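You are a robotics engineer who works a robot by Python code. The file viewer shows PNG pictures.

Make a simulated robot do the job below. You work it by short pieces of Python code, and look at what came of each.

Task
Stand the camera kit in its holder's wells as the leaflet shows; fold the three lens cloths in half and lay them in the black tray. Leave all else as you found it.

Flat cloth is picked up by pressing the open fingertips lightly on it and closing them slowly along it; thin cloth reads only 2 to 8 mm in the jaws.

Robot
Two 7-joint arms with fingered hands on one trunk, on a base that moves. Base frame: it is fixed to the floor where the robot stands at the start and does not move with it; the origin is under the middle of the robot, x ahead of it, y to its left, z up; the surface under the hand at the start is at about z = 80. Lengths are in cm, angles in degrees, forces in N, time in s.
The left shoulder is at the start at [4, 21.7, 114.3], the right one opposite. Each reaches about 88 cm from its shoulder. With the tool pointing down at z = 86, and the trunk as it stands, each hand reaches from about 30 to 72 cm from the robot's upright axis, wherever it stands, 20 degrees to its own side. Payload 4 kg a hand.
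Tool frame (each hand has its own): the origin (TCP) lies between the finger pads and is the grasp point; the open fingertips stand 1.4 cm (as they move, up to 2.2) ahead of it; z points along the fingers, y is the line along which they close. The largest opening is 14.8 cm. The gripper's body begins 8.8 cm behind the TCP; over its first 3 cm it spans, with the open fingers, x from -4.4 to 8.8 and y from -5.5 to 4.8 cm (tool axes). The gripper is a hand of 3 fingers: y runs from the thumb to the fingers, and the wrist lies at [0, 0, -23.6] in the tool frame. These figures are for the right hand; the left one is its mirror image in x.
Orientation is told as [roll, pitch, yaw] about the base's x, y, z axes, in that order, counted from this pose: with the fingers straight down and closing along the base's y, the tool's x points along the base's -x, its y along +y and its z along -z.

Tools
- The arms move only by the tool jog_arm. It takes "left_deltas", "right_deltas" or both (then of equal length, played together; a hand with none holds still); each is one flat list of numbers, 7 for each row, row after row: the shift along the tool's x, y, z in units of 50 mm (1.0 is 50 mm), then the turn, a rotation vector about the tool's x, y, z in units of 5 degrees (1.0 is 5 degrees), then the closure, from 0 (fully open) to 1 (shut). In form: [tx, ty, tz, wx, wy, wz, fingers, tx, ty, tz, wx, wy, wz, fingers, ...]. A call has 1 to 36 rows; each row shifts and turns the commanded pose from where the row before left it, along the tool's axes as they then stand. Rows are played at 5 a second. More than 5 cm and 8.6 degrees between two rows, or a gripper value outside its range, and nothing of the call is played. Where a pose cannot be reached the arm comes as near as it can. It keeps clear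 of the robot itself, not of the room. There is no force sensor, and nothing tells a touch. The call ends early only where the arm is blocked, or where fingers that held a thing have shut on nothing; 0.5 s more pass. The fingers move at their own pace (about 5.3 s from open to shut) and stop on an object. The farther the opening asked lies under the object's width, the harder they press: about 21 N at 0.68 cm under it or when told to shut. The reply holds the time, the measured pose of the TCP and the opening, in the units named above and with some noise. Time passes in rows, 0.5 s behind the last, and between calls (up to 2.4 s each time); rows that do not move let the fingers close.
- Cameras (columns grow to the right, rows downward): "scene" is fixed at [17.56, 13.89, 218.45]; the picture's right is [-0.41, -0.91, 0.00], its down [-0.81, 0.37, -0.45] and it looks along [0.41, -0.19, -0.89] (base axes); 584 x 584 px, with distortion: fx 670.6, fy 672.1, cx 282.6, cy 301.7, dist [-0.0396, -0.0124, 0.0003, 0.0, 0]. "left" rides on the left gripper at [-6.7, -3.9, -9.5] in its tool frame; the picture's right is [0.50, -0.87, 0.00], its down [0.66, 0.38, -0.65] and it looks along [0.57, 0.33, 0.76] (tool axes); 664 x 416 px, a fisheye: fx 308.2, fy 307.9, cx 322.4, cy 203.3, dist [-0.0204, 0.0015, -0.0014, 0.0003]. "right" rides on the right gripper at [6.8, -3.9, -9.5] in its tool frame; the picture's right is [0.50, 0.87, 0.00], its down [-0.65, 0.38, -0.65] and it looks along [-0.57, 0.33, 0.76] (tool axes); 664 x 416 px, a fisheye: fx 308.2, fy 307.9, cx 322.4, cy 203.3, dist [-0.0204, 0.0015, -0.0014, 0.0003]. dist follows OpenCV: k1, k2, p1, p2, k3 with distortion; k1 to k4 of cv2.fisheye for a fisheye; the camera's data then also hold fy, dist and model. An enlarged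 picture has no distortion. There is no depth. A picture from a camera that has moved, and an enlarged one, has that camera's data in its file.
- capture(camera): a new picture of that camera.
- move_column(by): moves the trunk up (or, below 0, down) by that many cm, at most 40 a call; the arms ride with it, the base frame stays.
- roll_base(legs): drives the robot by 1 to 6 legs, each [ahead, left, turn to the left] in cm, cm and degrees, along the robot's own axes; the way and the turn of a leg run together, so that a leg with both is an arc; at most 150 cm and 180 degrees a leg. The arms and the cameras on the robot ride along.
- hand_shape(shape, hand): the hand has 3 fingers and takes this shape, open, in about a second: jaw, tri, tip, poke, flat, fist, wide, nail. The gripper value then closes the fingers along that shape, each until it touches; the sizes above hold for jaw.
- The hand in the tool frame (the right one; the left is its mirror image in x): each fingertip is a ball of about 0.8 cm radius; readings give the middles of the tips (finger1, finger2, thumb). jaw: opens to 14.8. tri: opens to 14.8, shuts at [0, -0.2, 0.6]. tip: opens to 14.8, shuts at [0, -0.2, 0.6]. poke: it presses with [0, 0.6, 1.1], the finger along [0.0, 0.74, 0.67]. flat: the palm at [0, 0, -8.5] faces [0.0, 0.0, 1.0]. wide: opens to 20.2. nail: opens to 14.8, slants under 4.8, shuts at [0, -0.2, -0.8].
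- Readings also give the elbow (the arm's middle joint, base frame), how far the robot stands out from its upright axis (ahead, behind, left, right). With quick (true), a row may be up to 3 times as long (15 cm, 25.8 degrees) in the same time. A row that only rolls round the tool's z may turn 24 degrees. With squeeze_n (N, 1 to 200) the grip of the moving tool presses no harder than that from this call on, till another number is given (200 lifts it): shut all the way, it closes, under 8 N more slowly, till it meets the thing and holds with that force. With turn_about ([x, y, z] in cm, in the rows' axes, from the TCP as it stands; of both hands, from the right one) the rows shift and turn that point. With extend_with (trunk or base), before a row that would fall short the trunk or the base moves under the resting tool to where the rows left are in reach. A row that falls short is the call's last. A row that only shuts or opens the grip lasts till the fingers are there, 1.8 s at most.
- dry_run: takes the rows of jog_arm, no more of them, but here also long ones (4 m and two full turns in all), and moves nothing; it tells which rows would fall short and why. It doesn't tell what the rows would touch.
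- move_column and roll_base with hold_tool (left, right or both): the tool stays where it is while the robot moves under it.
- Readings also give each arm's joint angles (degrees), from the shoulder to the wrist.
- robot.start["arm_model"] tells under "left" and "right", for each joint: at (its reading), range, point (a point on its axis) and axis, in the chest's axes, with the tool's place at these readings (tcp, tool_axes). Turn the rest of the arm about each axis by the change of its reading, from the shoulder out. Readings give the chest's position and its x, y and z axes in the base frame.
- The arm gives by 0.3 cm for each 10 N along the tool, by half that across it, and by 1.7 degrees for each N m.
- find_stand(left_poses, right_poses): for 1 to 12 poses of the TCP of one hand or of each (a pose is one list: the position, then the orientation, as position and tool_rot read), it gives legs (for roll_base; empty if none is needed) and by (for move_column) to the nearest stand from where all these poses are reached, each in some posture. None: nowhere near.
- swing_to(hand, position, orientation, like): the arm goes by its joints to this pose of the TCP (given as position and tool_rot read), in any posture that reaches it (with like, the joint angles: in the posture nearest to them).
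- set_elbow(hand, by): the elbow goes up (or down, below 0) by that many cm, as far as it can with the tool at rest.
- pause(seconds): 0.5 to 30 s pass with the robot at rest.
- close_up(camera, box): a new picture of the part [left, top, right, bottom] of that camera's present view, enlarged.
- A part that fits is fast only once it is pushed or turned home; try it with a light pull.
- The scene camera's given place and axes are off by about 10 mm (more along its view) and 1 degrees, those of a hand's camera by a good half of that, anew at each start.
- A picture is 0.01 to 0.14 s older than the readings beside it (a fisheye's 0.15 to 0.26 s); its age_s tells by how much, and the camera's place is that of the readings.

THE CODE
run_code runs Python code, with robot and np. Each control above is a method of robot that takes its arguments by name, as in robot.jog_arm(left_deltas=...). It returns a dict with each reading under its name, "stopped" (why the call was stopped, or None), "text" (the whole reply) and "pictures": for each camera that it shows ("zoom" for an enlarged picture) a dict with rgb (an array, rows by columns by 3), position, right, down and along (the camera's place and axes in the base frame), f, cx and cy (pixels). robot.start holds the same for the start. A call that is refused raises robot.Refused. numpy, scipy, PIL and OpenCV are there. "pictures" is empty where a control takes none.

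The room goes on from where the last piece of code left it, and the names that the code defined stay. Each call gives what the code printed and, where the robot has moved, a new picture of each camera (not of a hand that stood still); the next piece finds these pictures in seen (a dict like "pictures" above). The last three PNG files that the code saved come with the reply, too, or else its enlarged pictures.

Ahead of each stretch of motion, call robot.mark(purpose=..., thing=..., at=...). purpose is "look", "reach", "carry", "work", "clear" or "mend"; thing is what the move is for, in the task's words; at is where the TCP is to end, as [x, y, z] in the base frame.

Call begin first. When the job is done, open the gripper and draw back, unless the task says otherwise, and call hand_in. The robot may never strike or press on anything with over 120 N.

Request:
begin()

```text
The code runs in /workdir/runs/start0.
time: 0.0
left_position: [54.13, 32.24, 105.88]
left_tool_rot: [-0.1, 0.0, -0.1]
left_width: 14.78
left_shape: jaw
left_fingertips: [[-7.09, 4.16, 0.67], [7.1, 4.15, 0.67], [0.06, -8.17, 0.53]]
left_joint angles: [111.4, 45.8, -97.1, 81.5, -120.4, 124.9, -97.9]
left_elbow: [29.8, 45.8, 124.0]
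right_position: [43.08, -13.7, 104.24]
right_tool_rot: [0.0, 0.1, 0.0]
right_width: 14.78
right_shape: jaw
right_fingertips: [[7.08, 4.06, 0.64], [-7.11, 4.12, 0.6], [-0.09, -8.25, 0.61]]
right_joint angles: [100.5, 34.2, -77.4, 111.8, -122.1, 130.3, 123.2]
right_elbow: [35.2, -39.7, 120.8]
trunk travel left (down, up): [-31.4, 19.2]
robot x, y, heading: [-0.3, 0.23, 0.2]
stands out: [64.0, 28.0, 53.0, 46.0]
chest position: [0.54, 0.07, 114.22]
chest axes: [[1.0, 0.0, -0.0047], [0.0, 1.0, -0.0006], [0.0047, 0.0006, 1.0]]
at 0 s; pictures: scene, right, left
```

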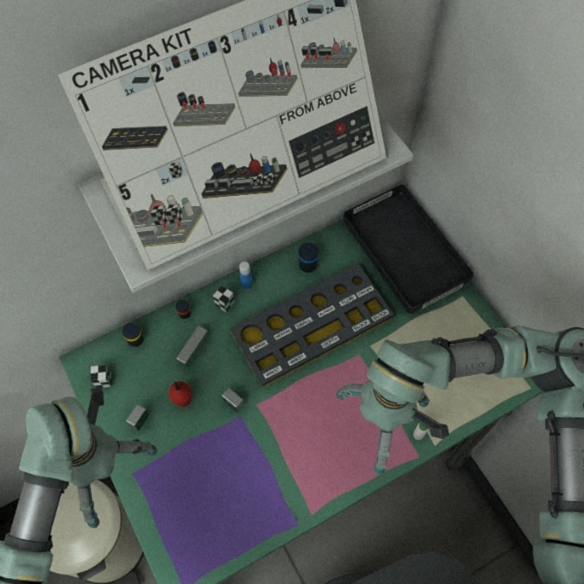

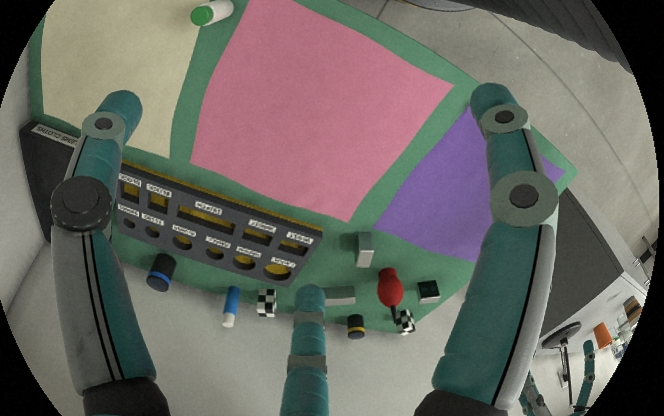

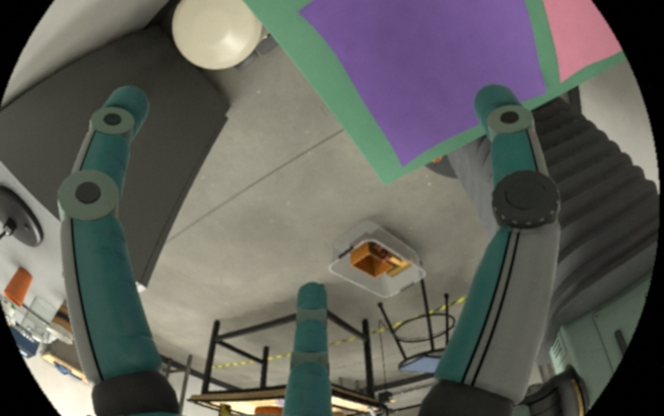

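```python
from PIL import Image
import cv2, json
print({k:(v if k not in('pictures','text','arm_model') else '...') for k,v in robot.start.items()})
for c,p in robot.start['pictures'].items():
    print(c,{k:v for k,v in p.items() if k!='rgb'})
def zoom(cam,box,name):
    r=robot.close_up(camera=cam,box=box)
    p=r['pictures']['zoom']
    Image.fromarray(p['rgb']).save(name+'.png')
    print(name,p['rgb'].shape,{k:v for k,v in p.items() if k!='rgb'})
    return p
z1=zoom('scene',[50,0,230,180],'z1')
z2=zoom('scene',[220,0,400,180],'z2')
z3=zoom('scene',[110,110,290,290],'z3')
```

```text
{'stopped': None, 'text': '...', 'time': 0.0, 'left_position': [54.13, 32.24, 105.88], 'left_tool_rot': [-0.1, 0.0, -0.1], 'left_width': 14.78, 'left_shape': 'jaw', 'left_fingertips': [[-7.09, 4.16, 0.67], [7.1, 4.15, 0.67], [0.06, -8.17, 0.53]], 'left_joint angles': [111.4, 45.8, -97.1, 81.5, -120.4, 124.9, -97.9], 'left_elbow': [29.8, 45.8, 124.0], 'right_position': [43.08, -13.7, 104.24], 'right_tool_rot': [0.0, 0.1, 0.0], 'right_width': 14.78, 'right_shape': 'jaw', 'right_fingertips': [[7.08, 4.06, 0.64], [-7.11, 4.12, 0.6], [-0.09, -8.25, 0.61]], 'right_joint angles': [100.5, 34.2, -77.4, 111.8, -122.1, 130.3, 123.2], 'right_elbow': [35.2, -39.7, 120.8], 'trunk travel left (down, up)': [-31.4, 19.2], 'robot x, y, heading': [-0.3, 0.23, 0.2], 'stands out': [64.0, 28.0, 53.0, 46.0], 'chest position': [0.54, 0.07, 114.22], 'chest axes': [[1.0, 0.0, -0.0047], [0.0, 1.0, -0.0006], [0.0047, 0.0006, 1.0]], 'pictures': '...', 'arm_model': '...'}
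scene {'position': array([ 17.56,  13.89, 218.45]), 'right': array([-0.4116, -0.9114,  0.    ]), 'down': array([-0.8135,  0.3674, -0.4508]), 'along': array([ 0.4108, -0.1855, -0.8926]), 'f': 670.6, 'cx': 282.6, 'cy': 301.7, 'fy': 672.1, 'dist': array([-0.0396, -0.0124,  0.0003,  0.    ,  0.    ]), 'model': 'radial', 'age_s': 0.083}
right {'position': array([ 36.36, -17.58, 113.77]), 'right': array([-5.004e-01,  8.658e-01,  5.000e-04]), 'down': array([0.6567, 0.3792, 0.6518]), 'along': array([ 0.5641,  0.3266, -0.7583]), 'f': 308.2, 'cx': 322.4, 'cy': 203.3, 'fy': 307.9, 'dist': array([-0.0204,  0.0015, -0.0014,  0.0003]), 'model': 'fisheye', 'age_s': 0.227}
left {'position': array([ 60.82,  28.36, 115.36]), 'right': array([-0.5013, -0.8652,  0.002 ]), 'down': array([-0.6535,  0.3801,  0.6546]), 'along': array([-0.5672,  0.3268, -0.756 ]), 'f': 308.2, 'cx': 322.4, 'cy': 203.3, 'fy': 307.9, 'dist': array([-0.0204,  0.0015, -0.0014,  0.0003]), 'model': 'fisheye', 'age_s': 0.207}
z1 (584, 584, 3) {'position': array([ 17.56,  13.89, 218.45]), 'right': array([-0.4116, -0.9114,  0.    ]), 'down': array([-0.8135,  0.3674, -0.4508]), 'along': array([ 0.4108, -0.1855, -0.8926]), 'f': 2129.0, 'cx': 750.3, 'cy': 970.0, 'age_s': 0.083}
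z2 (584, 584, 3) {'position': array([ 17.56,  13.89, 218.45]), 'right': array([-0.4116, -0.9114,  0.    ]), 'down': array([-0.8135,  0.3674, -0.4508]), 'along': array([ 0.4108, -0.1855, -0.8926]), 'f': 2144.9, 'cx': 203.3, 'cy': 972.9, 'age_s': 0.083}
z3 (584, 584, 3) {'position': array([ 17.56,  13.89, 218.45]), 'right': array([-0.4116, -0.9114,  0.    ]), 'down': array([-0.8135,  0.3674, -0.4508]), 'along': array([ 0.4108, -0.1855, -0.8926]), 'f': 2162.1, 'cx': 560.0, 'cy': 621.0, 'age_s': 0.083}
at 0 s; pictures: z1.png, z2.png, z3.png
```

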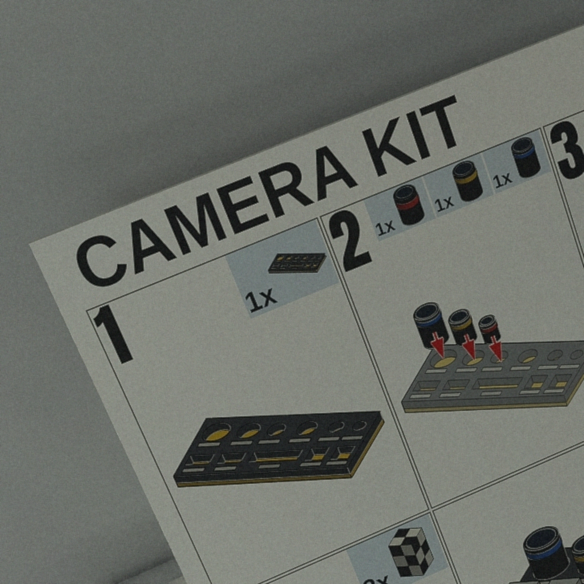

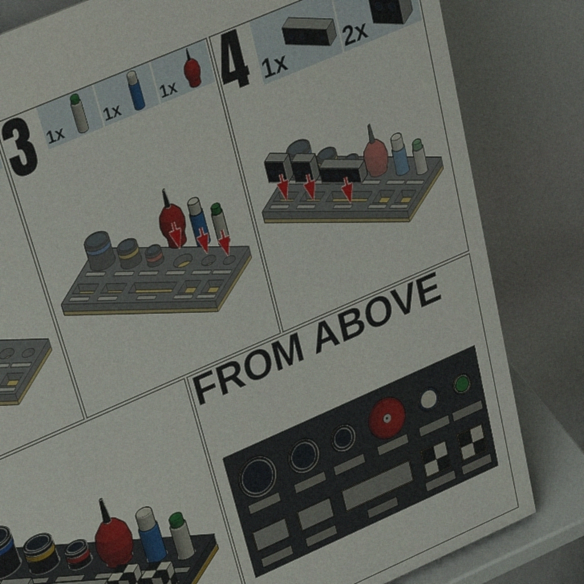

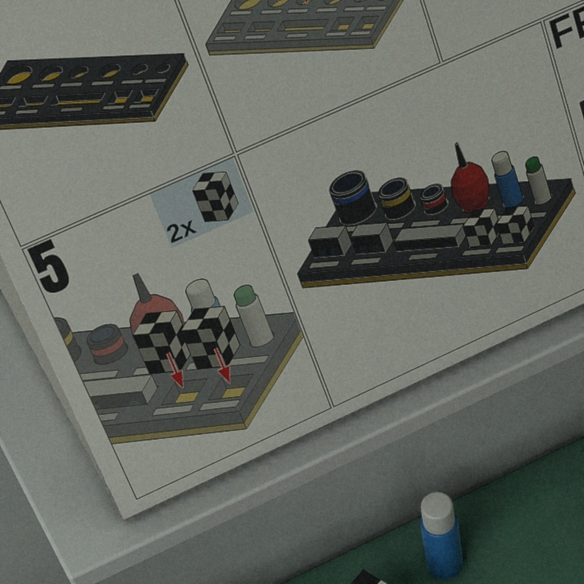

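```python
def zoom(cam,box,name,gain=None):
    r=robot.close_up(camera=cam,box=box)
    p=r['pictures']['zoom']
    im=p['rgb']
    if gain: im=(255*(np.clip(im/255.*gain,0,1))**0.8).astype(np.uint8)
    Image.fromarray(im).save(name+'.png')
    return p
z1=zoom('scene',[275,0,375,100],'z1',1.6)
z2=zoom('scene',[280,90,380,190],'z2',1.6)
z3=zoom('scene',[195,125,295,225],'z3',1.6)
```

```text
at 0 s; pictures: z1.png, z2.png, z3.png
```

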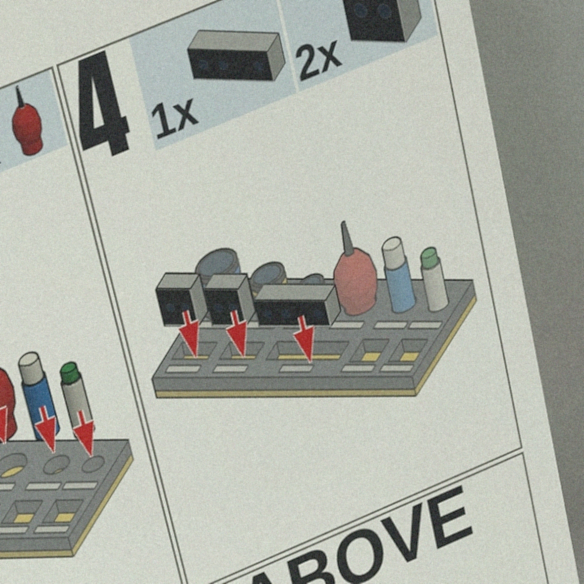

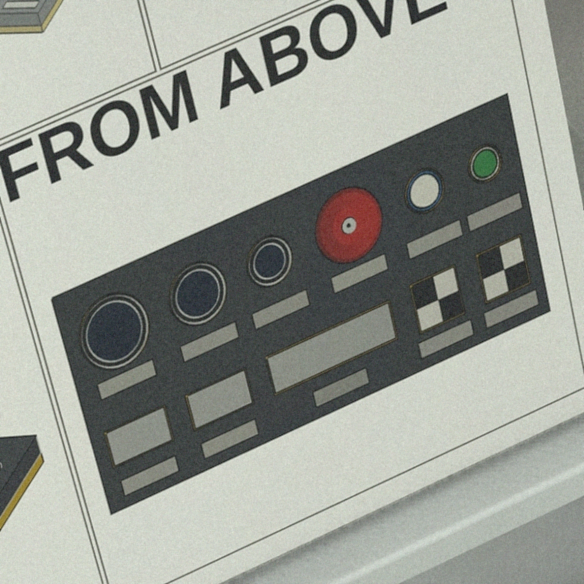

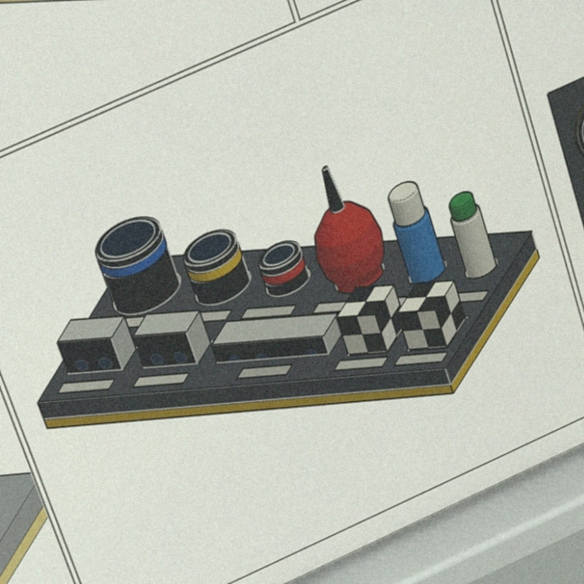

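```python
zh=zoom('scene',[225,235,405,415],'z1',1.6)
zp=zoom('scene',[80,280,250,450],'z2',1.6)
zt=zoom('scene',[330,170,500,340],'z3',1.6)
```

```text
at 0 s; pictures: z1.png, z2.png, z3.png
```

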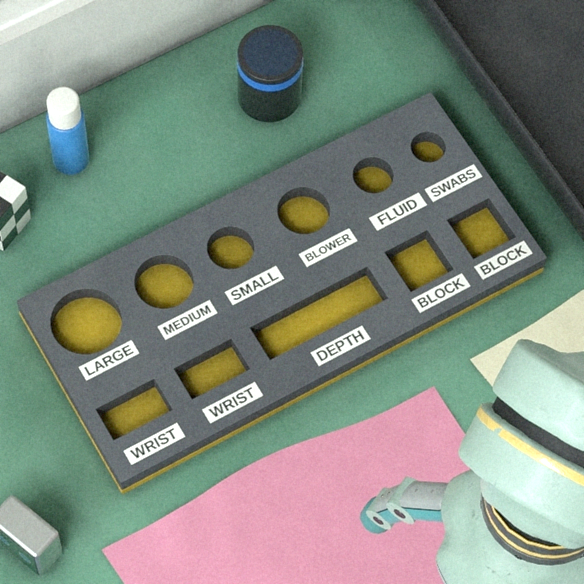

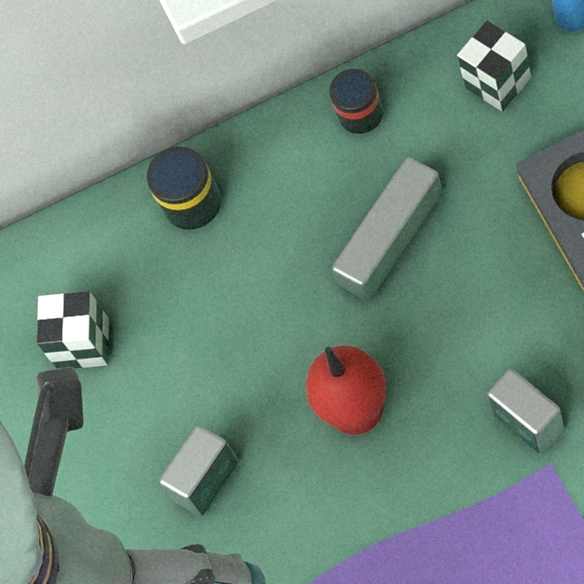

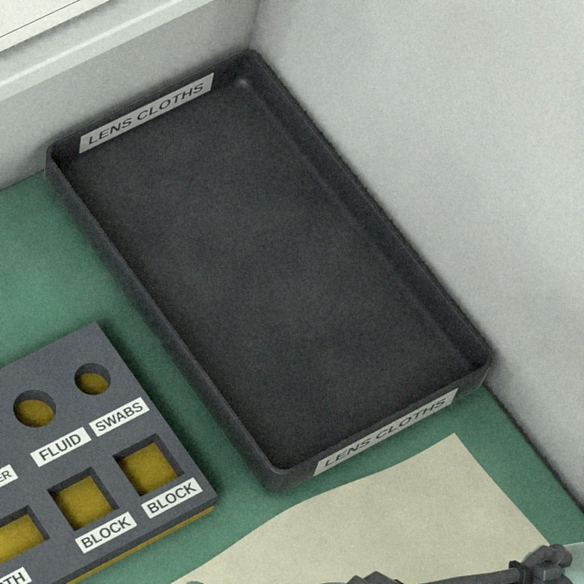

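```python
def ray(p,uv):
    uv=np.atleast_2d(np.array(uv,float))
    fx=p['f']; fy=p.get('fy',fx)
    K=np.array([[fx,0,p['cx']],[0,fy,p['cy']],[0,0,1]])
    m=p.get('model')
    if m=='fisheye':
        xd=(uv[:,0]-p['cx'])/fx; yd=(uv[:,1]-p['cy'])/fy
        rd=np.hypot(xd,yd); k=p['dist']; th=rd.copy()
        for i in range(20):
            th=rd/(1+k[0]*th**2+k[1]*th**4+k[2]*th**6+k[3]*th**8)
        s=np.sin(th)/np.maximum(rd,1e-9)
        d=np.c_[xd*s,yd*s,np.cos(th)]
    elif m=='radial':
        n=cv2.undistortPoints(uv.reshape(-1,1,2),K,np.array(p['dist'])).reshape(-1,2)
        d=np.c_[n,np.ones(len(n))]
    else:
        d=np.c_[(uv[:,0]-p['cx'])/fx,(uv[:,1]-p['cy'])/fy,np.ones(len(uv))]
    R=np.array([p['right'],p['down'],p['along']])
    d=d@R
    return d/np.linalg.norm(d,axis=1,keepdims=True)
def hit(p,uv,z):
    d=ray(p,uv); o=np.array(p['position'])
    t=(z-o[2])/d[:,2]
    r=o+d*t[:,None]
    return r[0] if len(r)==1 else r
def proj(p,P):
    P=np.atleast_2d(np.array(P,float))
    R=np.array([p['right'],p['down'],p['along']])
    c=(P-np.array(p['position']))@R.T
    fx=p['f']; fy=p.get('fy',fx); m=p.get('model')
    if m=='fisheye':
        r=np.hypot(c[:,0],c[:,1]); th=np.arctan2(r,c[:,2]); k=p['dist']
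        td=th*(1+k[0]*th**2+k[1]*th**4+k[2]*th**6+k[3]*th**8)
        s=td/np.maximum(r,1e-9); x=c[:,0]*s; y=c[:,1]*s
    else:
        x=c[:,0]/c[:,2]; y=c[:,1]/c[:,2]
        if m=='radial':
            k1,k2,p1,p2,k3=p['dist']; r2=x*x+y*y; f=1+k1*r2+k2*r2*r2+k3*r2**3
            x,y=x*f+2*p1*x*y+p2*(r2+2*x*x), y*f+p1*(r2+2*y*y)+2*p2*x*y
    return np.c_[x*fx+p['cx'],y*fy+p['cy']]
def topdown(p,xr,yr,z,res=10,name=None,grid=5,gain=1.0):
    # image up=+x, left=+y
    xs=np.arange(xr[1],xr[0],-1/res); ys=np.arange(yr[1],yr[0],-1/res)
    X,Y=np.meshgrid(xs,ys,indexing='ij')
    uv=proj(p,np.c_[X.ravel(),Y.ravel(),np.full(X.size,z)])
    im=cv2.remap(p['rgb'],uv[:,0].reshape(X.shape).astype(np.float32),uv[:,1].reshape(X.shape).astype(np.float32),cv2.INTER_CUBIC)
    im=np.clip(im*gain,0,255).astype(np.uint8)
    if grid:
        ov=im.copy()
        for x in range(int(np.ceil(xr[0]/grid))*grid,int(xr[1])+1,grid):
            r=int(round((xr[1]-x)*res)); cv2.line(ov,(0,r),(im.shape[1],r),(255,255,0),1); cv2.putText(im,str(x),(2,r-2),0,0.4,(255,255,255),1);cv2.putText(ov,str(x),(2,r-2),0,0.4,(255,255,255),1)
        for y in range(int(np.ceil(yr[0]/grid))*grid,int(yr[1])+1,grid):
            c=int(round((yr[1]-y)*res)); cv2.line(ov,(c,0),(c,im.shape[0]),(255,255,0),1); cv2.putText(im,str(y),(c+2,12),0,0.4,(255,255,255),1);cv2.putText(ov,str(y),(c+2,12),0,0.4,(255,255,255),1)
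        im=cv2.addWeighted(im,0.7,ov,0.3,0)
    if name: Image.fromarray(im).save(name+'.png')
    return im
S0=robot.start['pictures']
topdown(S0['scene'],(20,95),(-60,45),80,10,'z1',gain=1.5)
topdown(S0['right'],(20,95),(-60,45),80,10,'z2')
print(robot.start['arm_model'])
```

```text
{'left': {'at': [111.44, 45.85, -97.05, 81.48, -120.37, 124.87, -97.93], 'range': [[-66.0, 170.0], [-23.0, 147.0], [-147.0, 147.0], [2.0, 144.0], [-164.0, 164.0], [-164.0, 164.0], [-172.0, 172.0]], 'point': [[3.46, 14.57, 0.11], [3.46, 21.59, 0.11], [10.56, 29.45, 2.94], [29.23, 45.71, 9.99], [37.9, 43.02, 12.33], [52.92, 32.11, 15.84], [52.97, 32.11, 10.34]], 'axis': [[0.0, -1.0, -0.0006], [-0.3699, -0.0005, 0.9291], [-0.6472, -0.7173, -0.2581], [0.2852, 0.0861, -0.9546], [-0.795, 0.5775, -0.1855], [-0.1225, 0.8577, 0.4993], [-0.0089, -0.0003, 1.0]], 'slides': [False, False, False, False, False, False, False], 'tcp': [53.13, 32.11, -7.73], 'tool_axes': [[-1.0, 0.0016, -0.0089], [0.0016, 1.0, 0.0003], [0.0089, 0.0003, -1.0]]}, 'right': {'at': [100.48, 34.15, -77.38, 111.84, -122.1, 130.32, 123.22], 'range': [[-66.0, 170.0], [-23.0, 147.0], [-147.0, 147.0], [2.0, 144.0], [-164.0, 164.0], [-164.0, 164.0], [-172.0, 172.0]], 'point': [[3.46, -14.71, 0.09], [3.46, -21.72, 0.09], [12.37, -27.88, 1.77], [34.65, -39.8, 6.67], [38.9, -31.95, 9.56], [41.9, -13.85, 14.04], [41.95, -13.84, 8.54]], 'axis': [[0.0, -1.0, -0.0006], [0.1865, 0.0006, -0.9824], [0.813, -0.5615, 0.154], [-0.3025, -0.1814, 0.9357], [0.1593, 0.9583, 0.2373], [-0.4704, 0.7248, -0.5034], [0.0083, 0.0009, -1.0]], 'slides': [False, False, False, False, False, False, False], 'tcp': [42.1, -13.82, -9.53], 'tool_axes': [[-1.0, -0.0002, -0.0083], [-0.0003, 1.0, 0.0009], [0.0083, 0.0009, -1.0]]}}
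at 0 s; pictures: z1.png, z2.png
```

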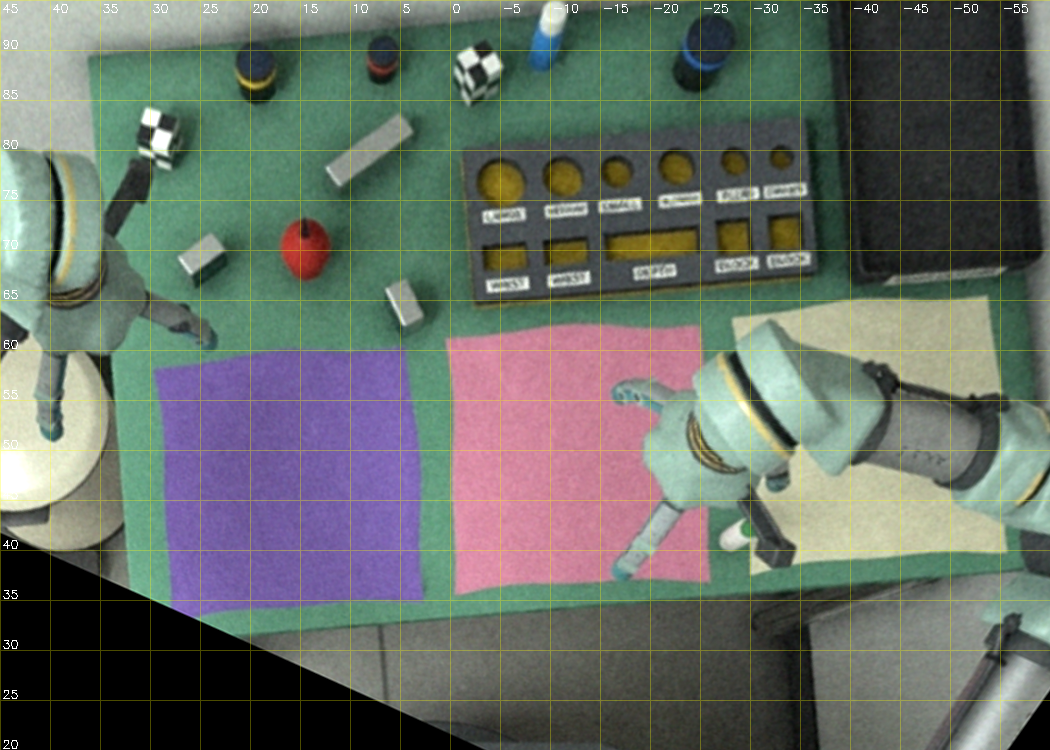

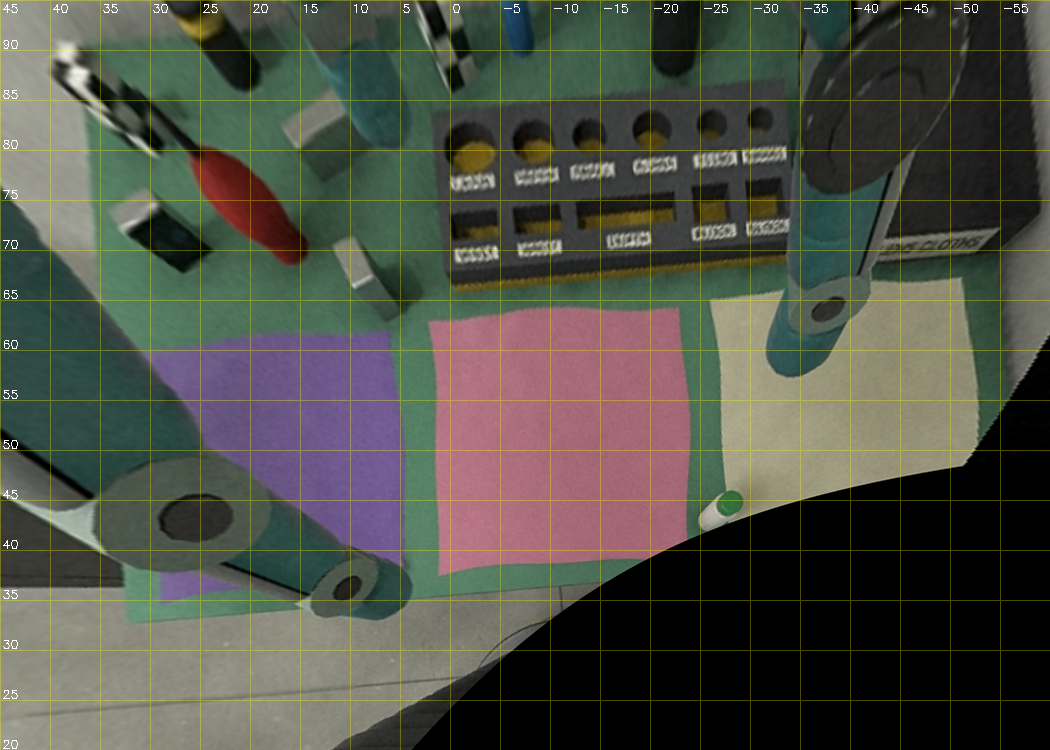

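```python
z1=zoom('scene',[250,384,584,584],'z1',2.0)
z2=zoom('left',[400,20,664,330],'z2',1.3)
z3=zoom('right',[330,0,664,300],'z3',1.3)
```

```text
at 0 s; pictures: z1.png, z2.png, z3.png
```

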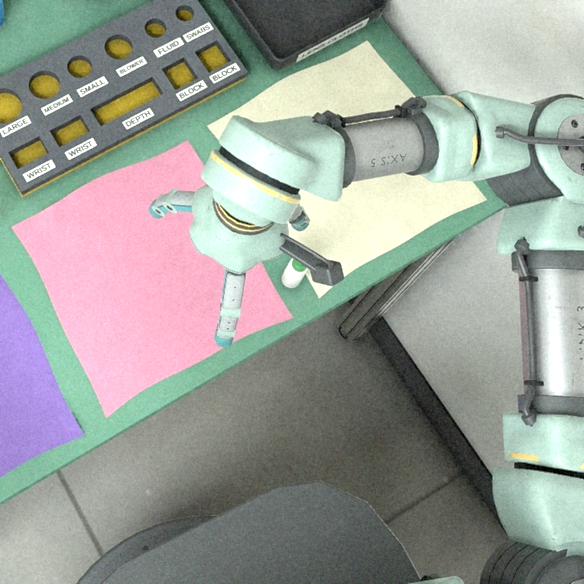

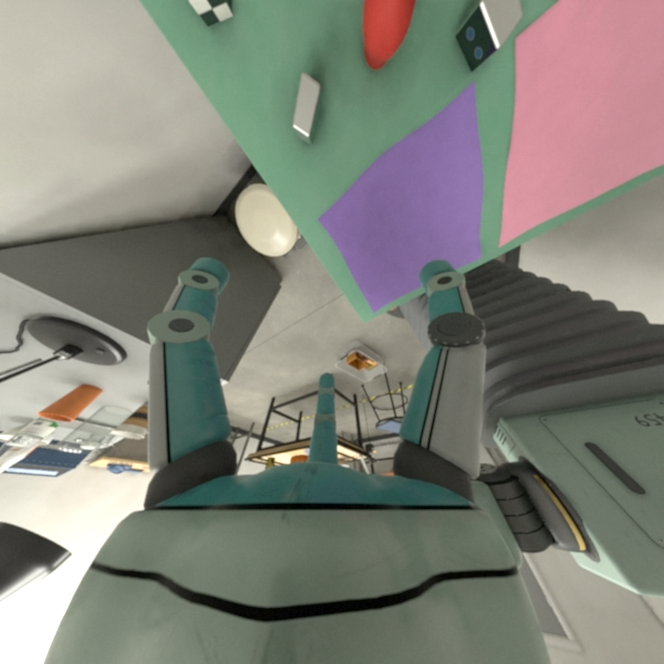

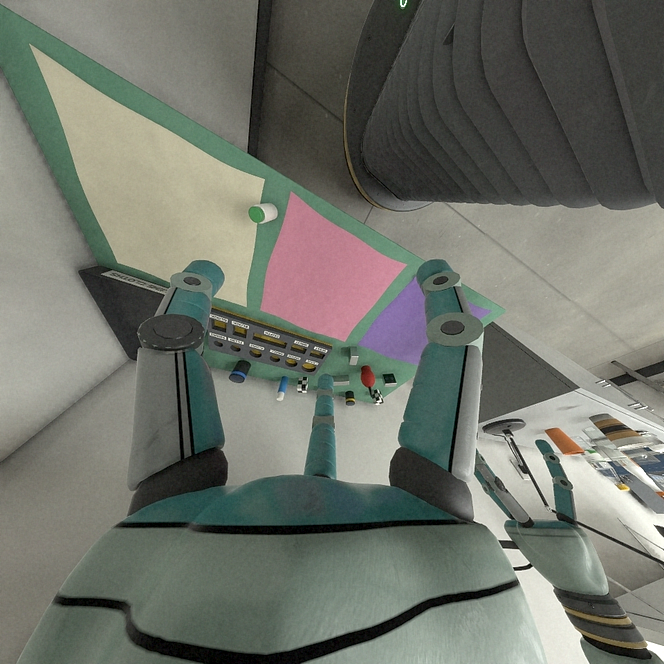

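```python
zA=zoom('scene',[325,375,445,495],'z1',1.6)
zB=zoom('scene',[60,420,180,540],'z2',1.6)
zC=zoom('scene',[40,150,240,350],'z3',1.6)
from scipy.spatial.transform import Rotation as Rot
R0=np.diag([-1.,1,-1])
def toolR(rpy): return Rot.from_euler('xyz',rpy,degrees=True).as_matrix()@R0
def tips_w(r,h):
    R=toolR(r[h+'_tool_rot']); return np.array(r[h+'_position'])+np.array(r[h+'_fingertips'])@R.T
print(tips_w(robot.start,'right'),proj(zA,tips_w(robot.start,'right')))
print(tips_w(robot.start,'left'),proj(zB,tips_w(robot.start,'left')))
print(proj(S0['right'],tips_w(robot.start,'right')),proj(S0['left'],tips_w(robot.start,'left')))
```

```text
[[ 35.99889377  -9.64       103.6123579 ]
 [ 50.18894197  -9.58       103.62759163]
 [ 43.16893521 -21.95       103.62984385]] [[187.2882413  442.74253616]
 [  9.59028562  93.84468849]
 [393.98159093 127.58410547]]
[[ 61.22724772  36.38644358 105.20274045]
 [ 47.03725187  36.40120982 105.20275791]
 [ 54.05573917  24.06920458 105.36426014]] [[  0.89631539  99.13746885]
 [114.91316243 474.6644079 ]
 [392.25103515 138.60828479]]
[[502.61237076 105.0584829 ]
 [322.42187862 294.01416808]
 [139.28782138 106.82162536]] [[139.62009284 104.87332554]
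 [321.27368997 292.53185938]
 [504.85639361 106.70423223]]
at 0 s; pictures: z1.png, z2.png, z3.png
```

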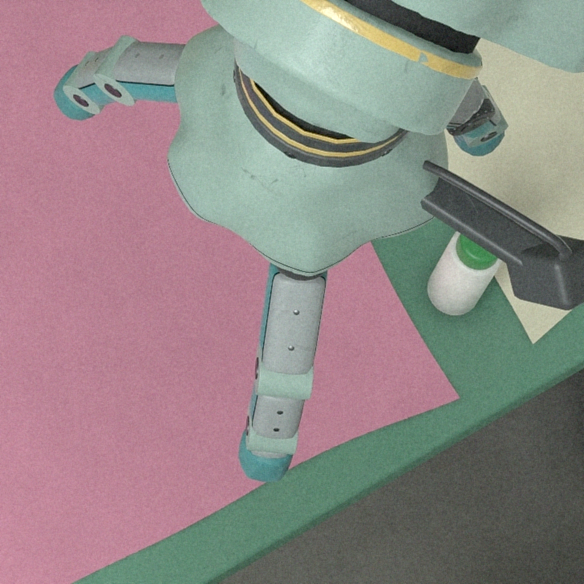

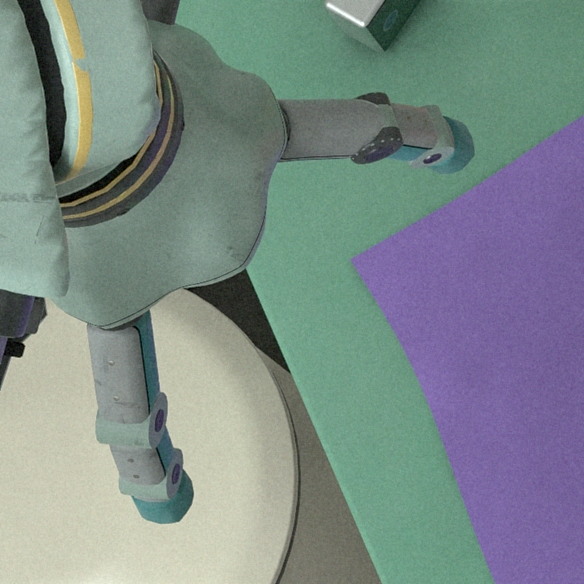

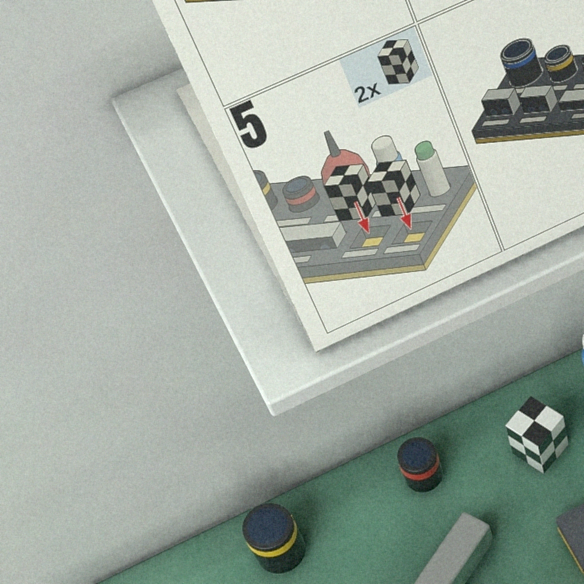

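```python
rA=zoom('right',[110,140,330,330],'z1',1.2)
rB=zoom('right',[320,220,450,350],'z2',1.2)
rC=zoom('right',[140,230,290,350],'z3',1.2)
for p in (rA,rB,rC): print({k:v for k,v in p.items() if k!='rgb'},p['rgb'].shape)
```

```text
{'position': array([ 36.36, -17.58, 113.77]), 'right': array([-5.004e-01,  8.658e-01,  5.000e-04]), 'down': array([0.6567, 0.3792, 0.6518]), 'along': array([ 0.5641,  0.3266, -0.7583]), 'f': 710.8, 'cx': 645.1, 'cy': 229.6, 'age_s': 0.227} (664, 664, 3)
{'position': array([ 36.36, -17.58, 113.77]), 'right': array([-5.004e-01,  8.658e-01,  5.000e-04]), 'down': array([0.6567, 0.3792, 0.6518]), 'along': array([ 0.5641,  0.3266, -0.7583]), 'f': 1319.9, 'cx': 17.6, 'cy': -72.1, 'age_s': 0.227} (664, 664, 3)
{'position': array([ 36.36, -17.58, 113.77]), 'right': array([-5.004e-01,  8.658e-01,  5.000e-04]), 'down': array([0.6567, 0.3792, 0.6518]), 'along': array([ 0.5641,  0.3266, -0.7583]), 'f': 1025.7, 'cx': 772.4, 'cy': -24.0, 'age_s': 0.227} (664, 664, 3)
at 0 s; pictures: z1.png, z2.png, z3.png
```

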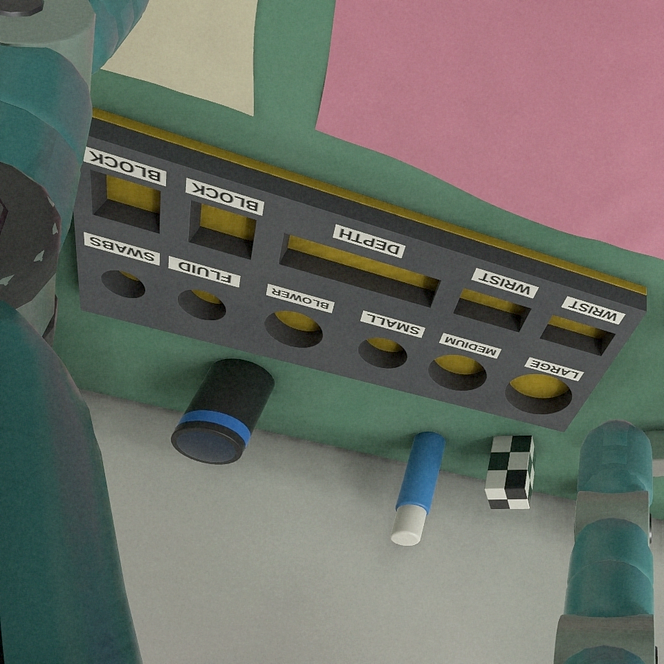

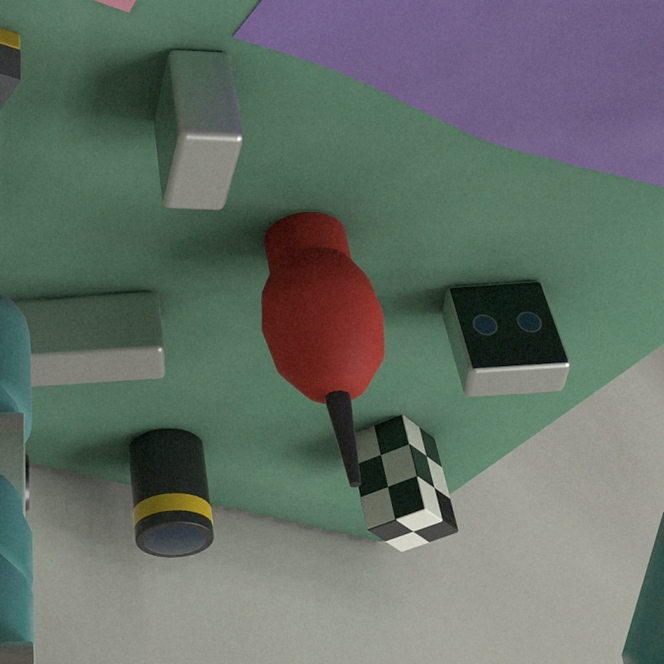

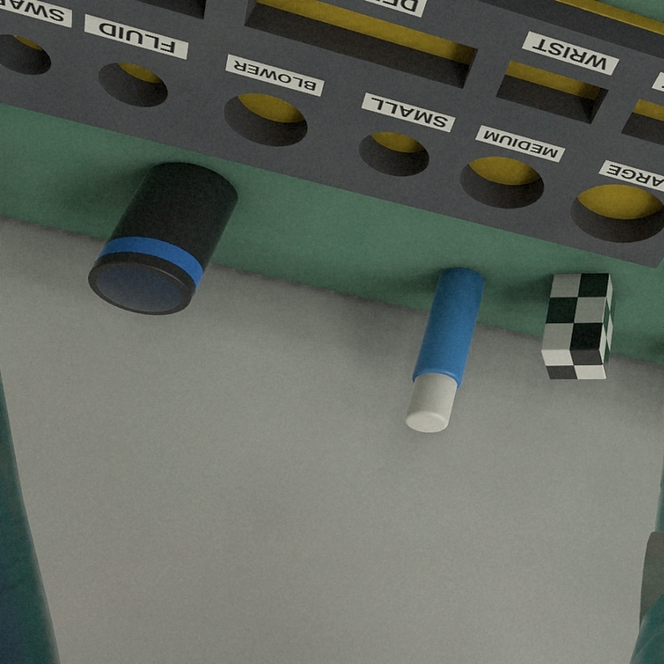

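```python
T={}
for cam,boxes in (('right',[[455,65,535,145],[271,262,351,342],[80,70,160,150]]),('left',[[87,66,167,146],[273,258,353,338],[457,66,537,146]])):
    ims=[]
    for i,b in enumerate(boxes):
        p=robot.close_up(camera=cam,box=b)['pictures']['zoom']; T[cam,i]=p
        im=p['rgb'].copy()
        uv=proj(p,tips_w(robot.start,cam)[i])[0]
        cv2.circle(im,tuple(int(round(v)) for v in uv),4,(255,0,0),-1)
        d=np.linalg.norm(tips_w(robot.start,cam)[i]-p['position'])
        print(cam,i,uv,p['f'],0.8/d*p['f'])
        ims.append(im)
    Image.fromarray(np.hstack(ims)).save('t_'+cam+'.png')
lA=zoom('left',[230,0,420,190],'z3',1.0)
```

```text
right 0 [335.51479095 364.732876  ] 1451.4 90.02507588146509
right 1 [422.4629817  246.92088353] 2224.9 94.05749772370848
right 2 [517.35862656 373.28254373] 1227.3 75.68726927227723
left 0 [474.71458696 379.02325704] 1270.2 78.45460584937796
left 1 [398.31668468 268.14510289] 2251.9 95.24059391366463
left 2 [335.87238555 368.48173794] 1438.7 89.85269950584456
at 0 s; pictures: t_right.png, t_left.png, z3.png
```

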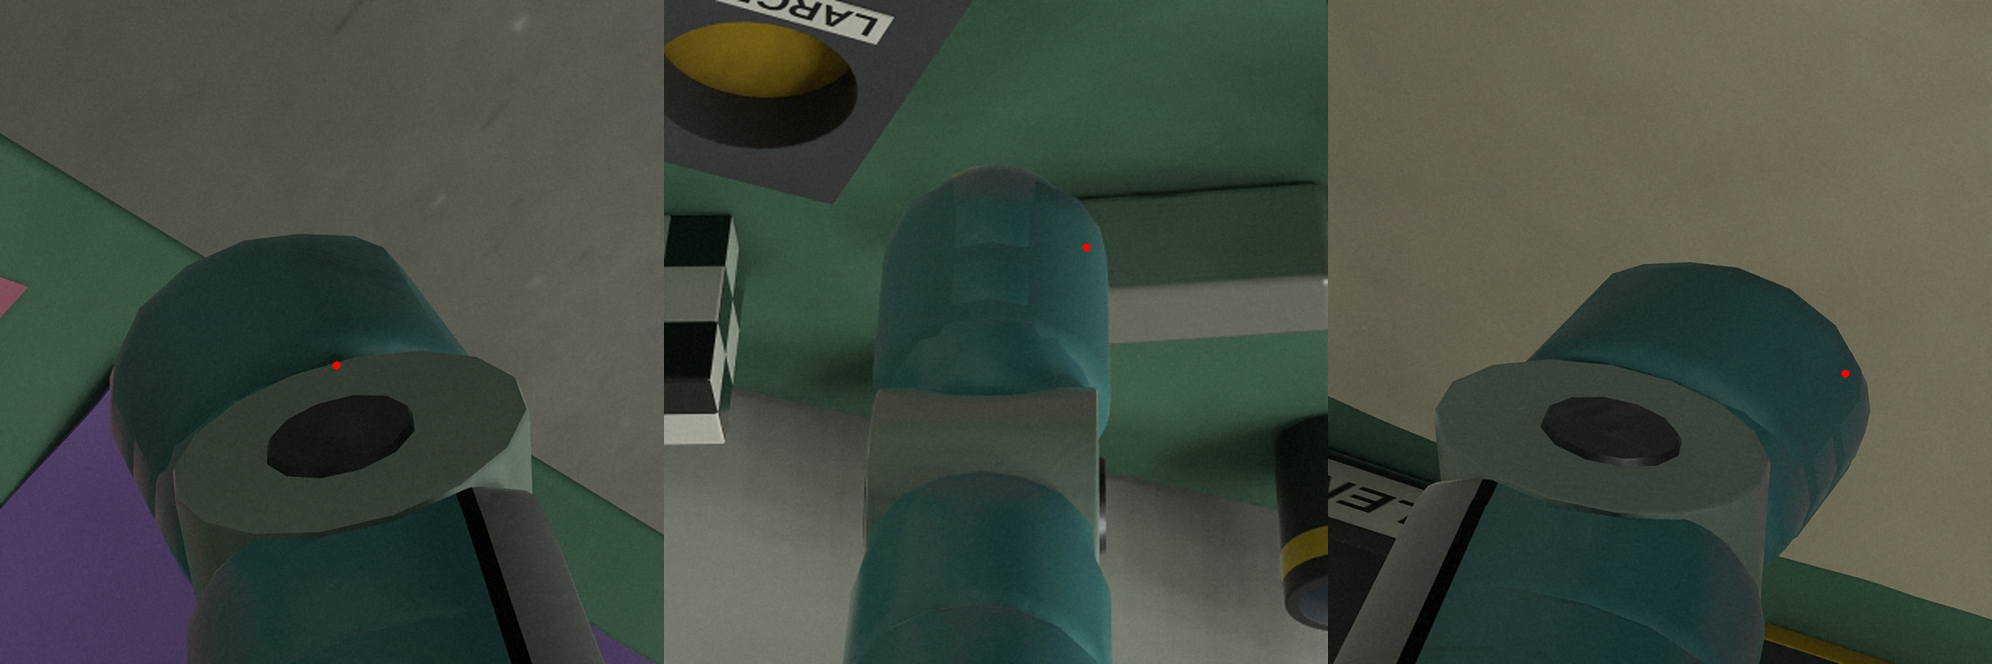

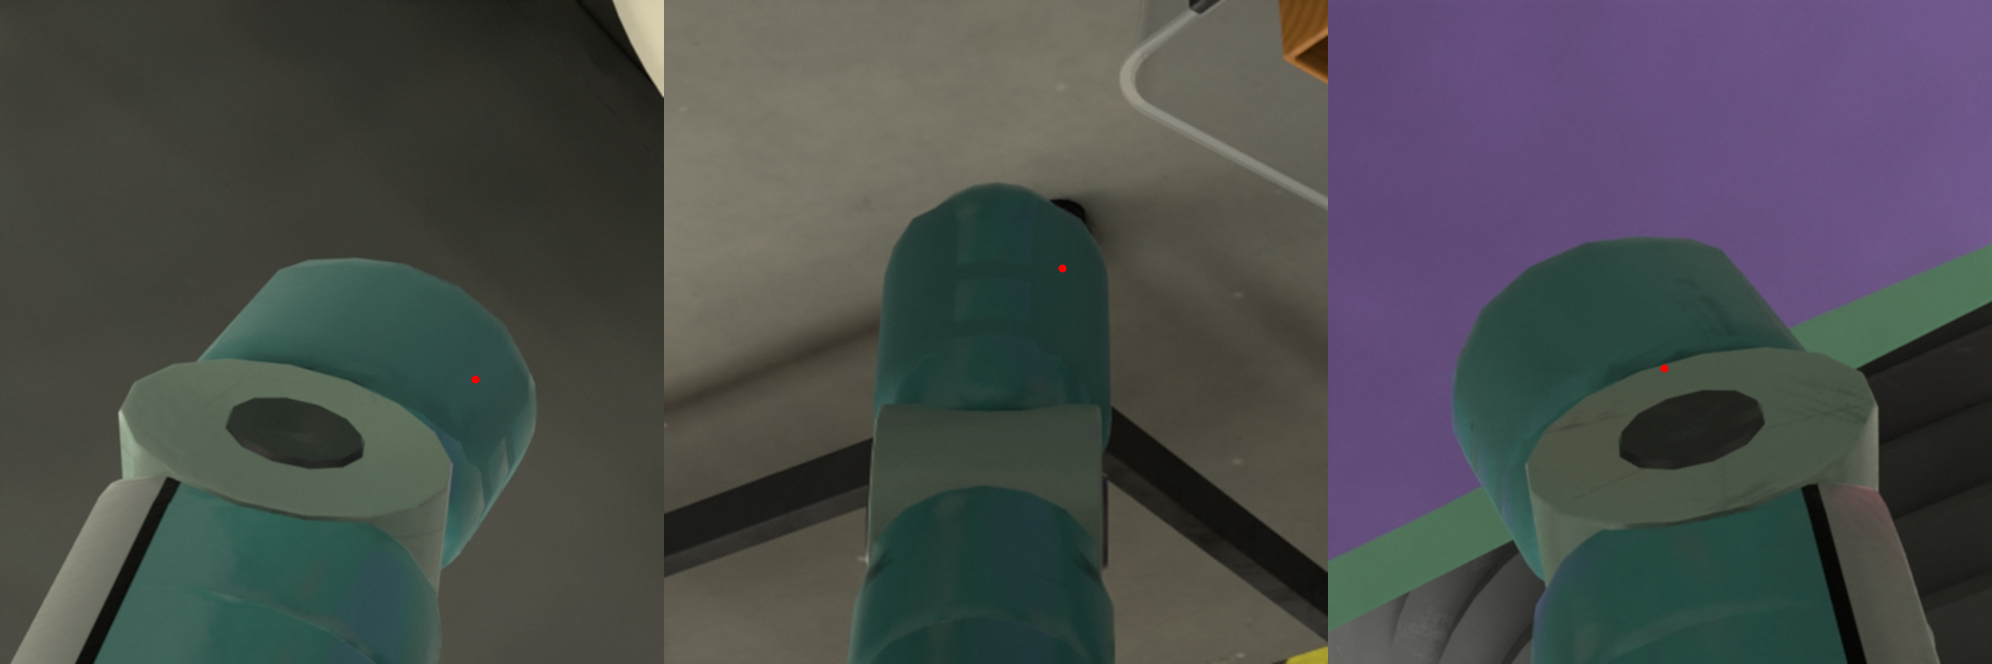

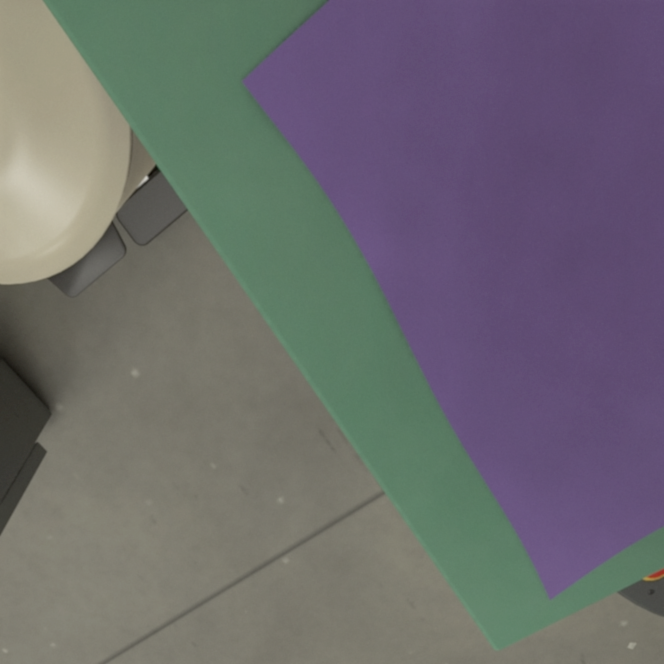

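```python
from scipy.optimize import least_squares
CAL={'scene':np.zeros(6),'left':np.zeros(6),'right':np.zeros(6)}
def fix(p,cam,c=None):
    c=CAL[cam] if c is None else c
    R=np.array([p['right'],p['down'],p['along']]).T
    U,_,Vt=np.linalg.svd(R); R=U@Vt
    q=dict(p); q['position']=np.array(p['position'])+R@c[:3]
    R2=R@Rot.from_rotvec(np.radians(c[3:])).as_matrix()
    q['right'],q['down'],q['along']=R2.T
    return q
OBS=[]  # (cam, pic, name, uv, sigma)
KNOWN={} # name -> (xyz, sigma3)
def ob(cam,p,d,s=1.5):
    q={k:v for k,v in p.items() if k!='rgb'}
    for n,uv in d.items(): OBS.append((cam,q,n,np.array(uv,float),s))
ob('scene',zh,dict(hBL=(19,302),hBR=(431,93),hFR=(545,258),hFL=(120,480),LARGE=(86,321),MEDIUM=(164,282),SMALL=(230,248),BLOWER=(303,210),FLUID=(372,175),SWABS=(428,146),pFL=(103,549),pFR=(434,387),yFL=(471,360)),2)
ob('right',rA,dict(hFL=(647,294),hBL=(568,430),LARGE=(538,393),MEDIUM=(457,372),SMALL=(383,352),BLOWER=(294,328),FLUID=(202,304),SWABS=(123,283),pFR=(316,129),yFL=(254,115)),2)
ob('right',rB,dict(pFL=(131,12),vFR=(233,35),noz=(355,485)),2)
ob('scene',zp,dict(vFR=(551,463),noz=(329,350)),2)
ob('scene',zB,dict(vFL=(352,259)),2)
ob('left',lA,dict(vFL=(243,79)),2)
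ob('scene',zA,dict(pNR=(459,399),yNL=(534,344)),2)
ob('right',z3,{})
tw=tips_w(robot.start,'right'); tl=tips_w(robot.start,'left')
for i in range(3):
    KNOWN['tr%d'%i]=(tw[i],[.08]*3); KNOWN['tl%d'%i]=(tl[i],[.08]*3)
ob('scene',zA,dict(tr0=(266,455),tr1=(80,93),tr2=(478,131)),4)
ob('scene',zB,dict(tl1=(163,497),tl2=(449,145)),4)
ob('right',T['right',0],dict(tr0=(255,372)),20); ob('right',T['right',1],dict(tr1=(330,264)),8); ob('right',T['right',2],dict(tr2=(405,385)),20)
ob('left',T['left',0],dict(tl0=(400,382)),20); ob('left',T['left',1],dict(tl1=(332,281)),8); ob('left',T['left',2],dict(tl2=(268,374)),20)
ob('left',z2,dict(vFL=(319,219),vFR=(474,83),vNL=(373,312),pNL=(498,247),pFL=(516,38)),1.5)
ob('right',z3,{})
print({k:v for k,v in z2.items() if k!='rgb'})
```

```text
{'position': array([ 60.82,  28.36, 115.36]), 'right': array([-0.5013, -0.8652,  0.002 ]), 'down': array([-0.6535,  0.3801,  0.6546]), 'along': array([-0.5672,  0.3268, -0.756 ]), 'f': 154.8, 'cx': 331.8, 'cy': 331.8, 'age_s': 0.207}
at 0 s; pictures: none, as the robot has not moved
```

```python
ob('right',z3,dict(yNR=(31,44),yNL=(264,178),pNR=(291,191),pNL=(406,265)),1.2)
SAMEZ={'holder':['hBL','hBR','hFR','hFL','LARGE','MEDIUM','SMALL','BLOWER','FLUID','SWABS'],'cloth':['pFL','pFR','yFL','vFR','vFL','pNR','yNL','pNL','vNL','yNR']}
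PTS={}
def solve(verbose=True):
    global PTS,ZS
    names=sorted({o[2] for o in OBS}); idx={n:i for i,n in enumerate(names)}
    groups=list(SAMEZ)
    x0=[*CAL['scene'],*CAL['left'],*CAL['right']]+[82.0]*len(groups)
    for n in names:
        if n in PTS: P=PTS[n]
        elif n in KNOWN: P=KNOWN[n][0]
        else:
            o=[o for o in OBS if o[2]==n][0]; P=hit(fix(o[1],o[0]),o[3],82)
        x0+=list(P)
    x0=np.array(x0); k=18+len(groups)
    bypic={}
    for o in OBS: bypic.setdefault(id(o[1]),[]).append(o)
    def res(x,det=False):
        C={'scene':x[:6],'left':x[6:12],'right':x[12:18]}; P=x[k:].reshape(-1,3); r=[]; dd=[]
        for os_ in bypic.values():
            q=fix(os_[0][1],os_[0][0],C[os_[0][0]])
            uv=proj(q,P[[idx[o[2]] for o in os_]])
            for o,u in zip(os_,uv):
                e=(u-o[3])/o[4]; r+=list(e); dd.append((o[0],o[2],np.round(u-o[3],1),o[4]))
        r+=list(x[:6]/np.array([1,1,1.5,1,1,1])); r+=list(x[6:18]/0.6)
        for n,(p,s) in KNOWN.items():
            if n in idx: r+=list((P[idx[n]]-p)/np.array(s))
        for gi,g in enumerate(groups):
            for n in SAMEZ[g]:
                if n in idx: r.append((P[idx[n],2]-x[18+gi])/(0.02 if g!='cloth' else 0.1))
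        return dd if det else np.array(r)
    s=least_squares(res,x0,loss='soft_l1',f_scale=1.5)
    x=s.x; CAL['scene'],CAL['left'],CAL['right']=x[:6],x[6:12],x[12:18]
    PTS={n:x[k+3*i:k+3*i+3] for n,i in idx.items()}; ZS=dict(zip(groups,x[18:k]))
    cov=np.linalg.pinv(s.jac.T@s.jac); sd=np.sqrt(np.diag(cov))
    np.set_printoptions(precision=2,suppress=True,linewidth=160)
    print('cost',s.cost,'n',len(s.fun)-len(x)); print(CAL); print('sd',sd[:k]); print(ZS)
    if verbose:
        for n in names: print(n,PTS[n],sd[k+3*idx[n]:k+3*idx[n]+3])
    for d in res(x,True):
        if np.linalg.norm(d[2])>2*d[3]: print('big',d)
solve()
```

```text
cost 20.1089534488044 n 59
{'scene': array([-0.34, -0.11,  2.81, -0.19, -0.97,  0.3 ]), 'left': array([ 0.35, -0.07,  0.03, -0.  ,  0.56, -0.26]), 'right': array([ 0.67, -0.07,  0.17,  0.09,  0.21,  0.41])}
sd [0.6  0.63 0.35 0.31 0.27 0.17 0.14 0.13 0.13 0.33 0.41 0.27 0.12 0.13 0.13 0.32 0.27 0.23 0.31 0.24]
{'holder': np.float64(82.03225345966361), 'cloth': np.float64(80.16579232750101)}
BLOWER [ 78.22 -19.19  82.03] [0.27 0.2  0.31]
FLUID [ 78.71 -24.76  82.03] [0.28 0.22 0.31]
LARGE [76.77 -2.28 82.03] [0.24 0.18 0.31]
MEDIUM [77.26 -8.25 82.03] [0.25 0.18 0.31]
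SMALL [ 77.71 -13.39  82.03] [0.26 0.19 0.31]
SWABS [ 79.11 -29.3   82.03] [0.29 0.24 0.31]
hBL [79.92  1.44 82.03] [0.27 0.2  0.31]
hBR [ 82.83 -31.42  82.03] [0.31 0.27 0.31]
hFL [65.22  0.12 82.03] [0.23 0.17 0.31]
hFR [ 68.05 -32.58  82.03] [0.25 0.26 0.31]
noz [69.72 16.5  90.8 ] [0.2  0.16 0.27]
pFL [62.17  2.87 80.22] [0.18 0.16 0.24]
pFR [ 63.37 -21.88  80.17] [0.23 0.18 0.25]
pNL [37.23  1.95 80.16] [0.24 0.26 0.25]
pNR [ 38.27 -22.89  80.17] [0.17 0.18 0.26]
tl0 [ 61.23  36.4  105.21] [0.07 0.08 0.08]
tl1 [ 47.    36.42 105.21] [0.08 0.07 0.07]
tl2 [ 54.09  24.04 105.36] [0.07 0.07 0.08]
tr0 [ 35.99  -9.61 103.63] [0.07 0.07 0.08]
tr1 [ 50.21  -9.6  103.61] [0.07 0.07 0.07]
tr2 [ 43.16 -21.96 103.63] [0.07 0.07 0.08]
vFL [59.31 31.57 80.15] [0.17 0.16 0.26]
vFR [61.38  6.85 80.13] [0.18 0.16 0.24]
vNL [34.71 29.66 80.17] [0.57 0.43 0.26]
yFL [ 64.09 -25.01  80.17] [0.23 0.19 0.25]
yNL [ 38.99 -26.92  80.17] [0.17 0.19 0.26]
yNR [ 41.11 -51.52  80.17] [0.24 0.46 0.26]
big ('right', 'hFL', array([-0.9, 14.8]), 2)
at 0 s; pictures: none, as the robot has not moved
```

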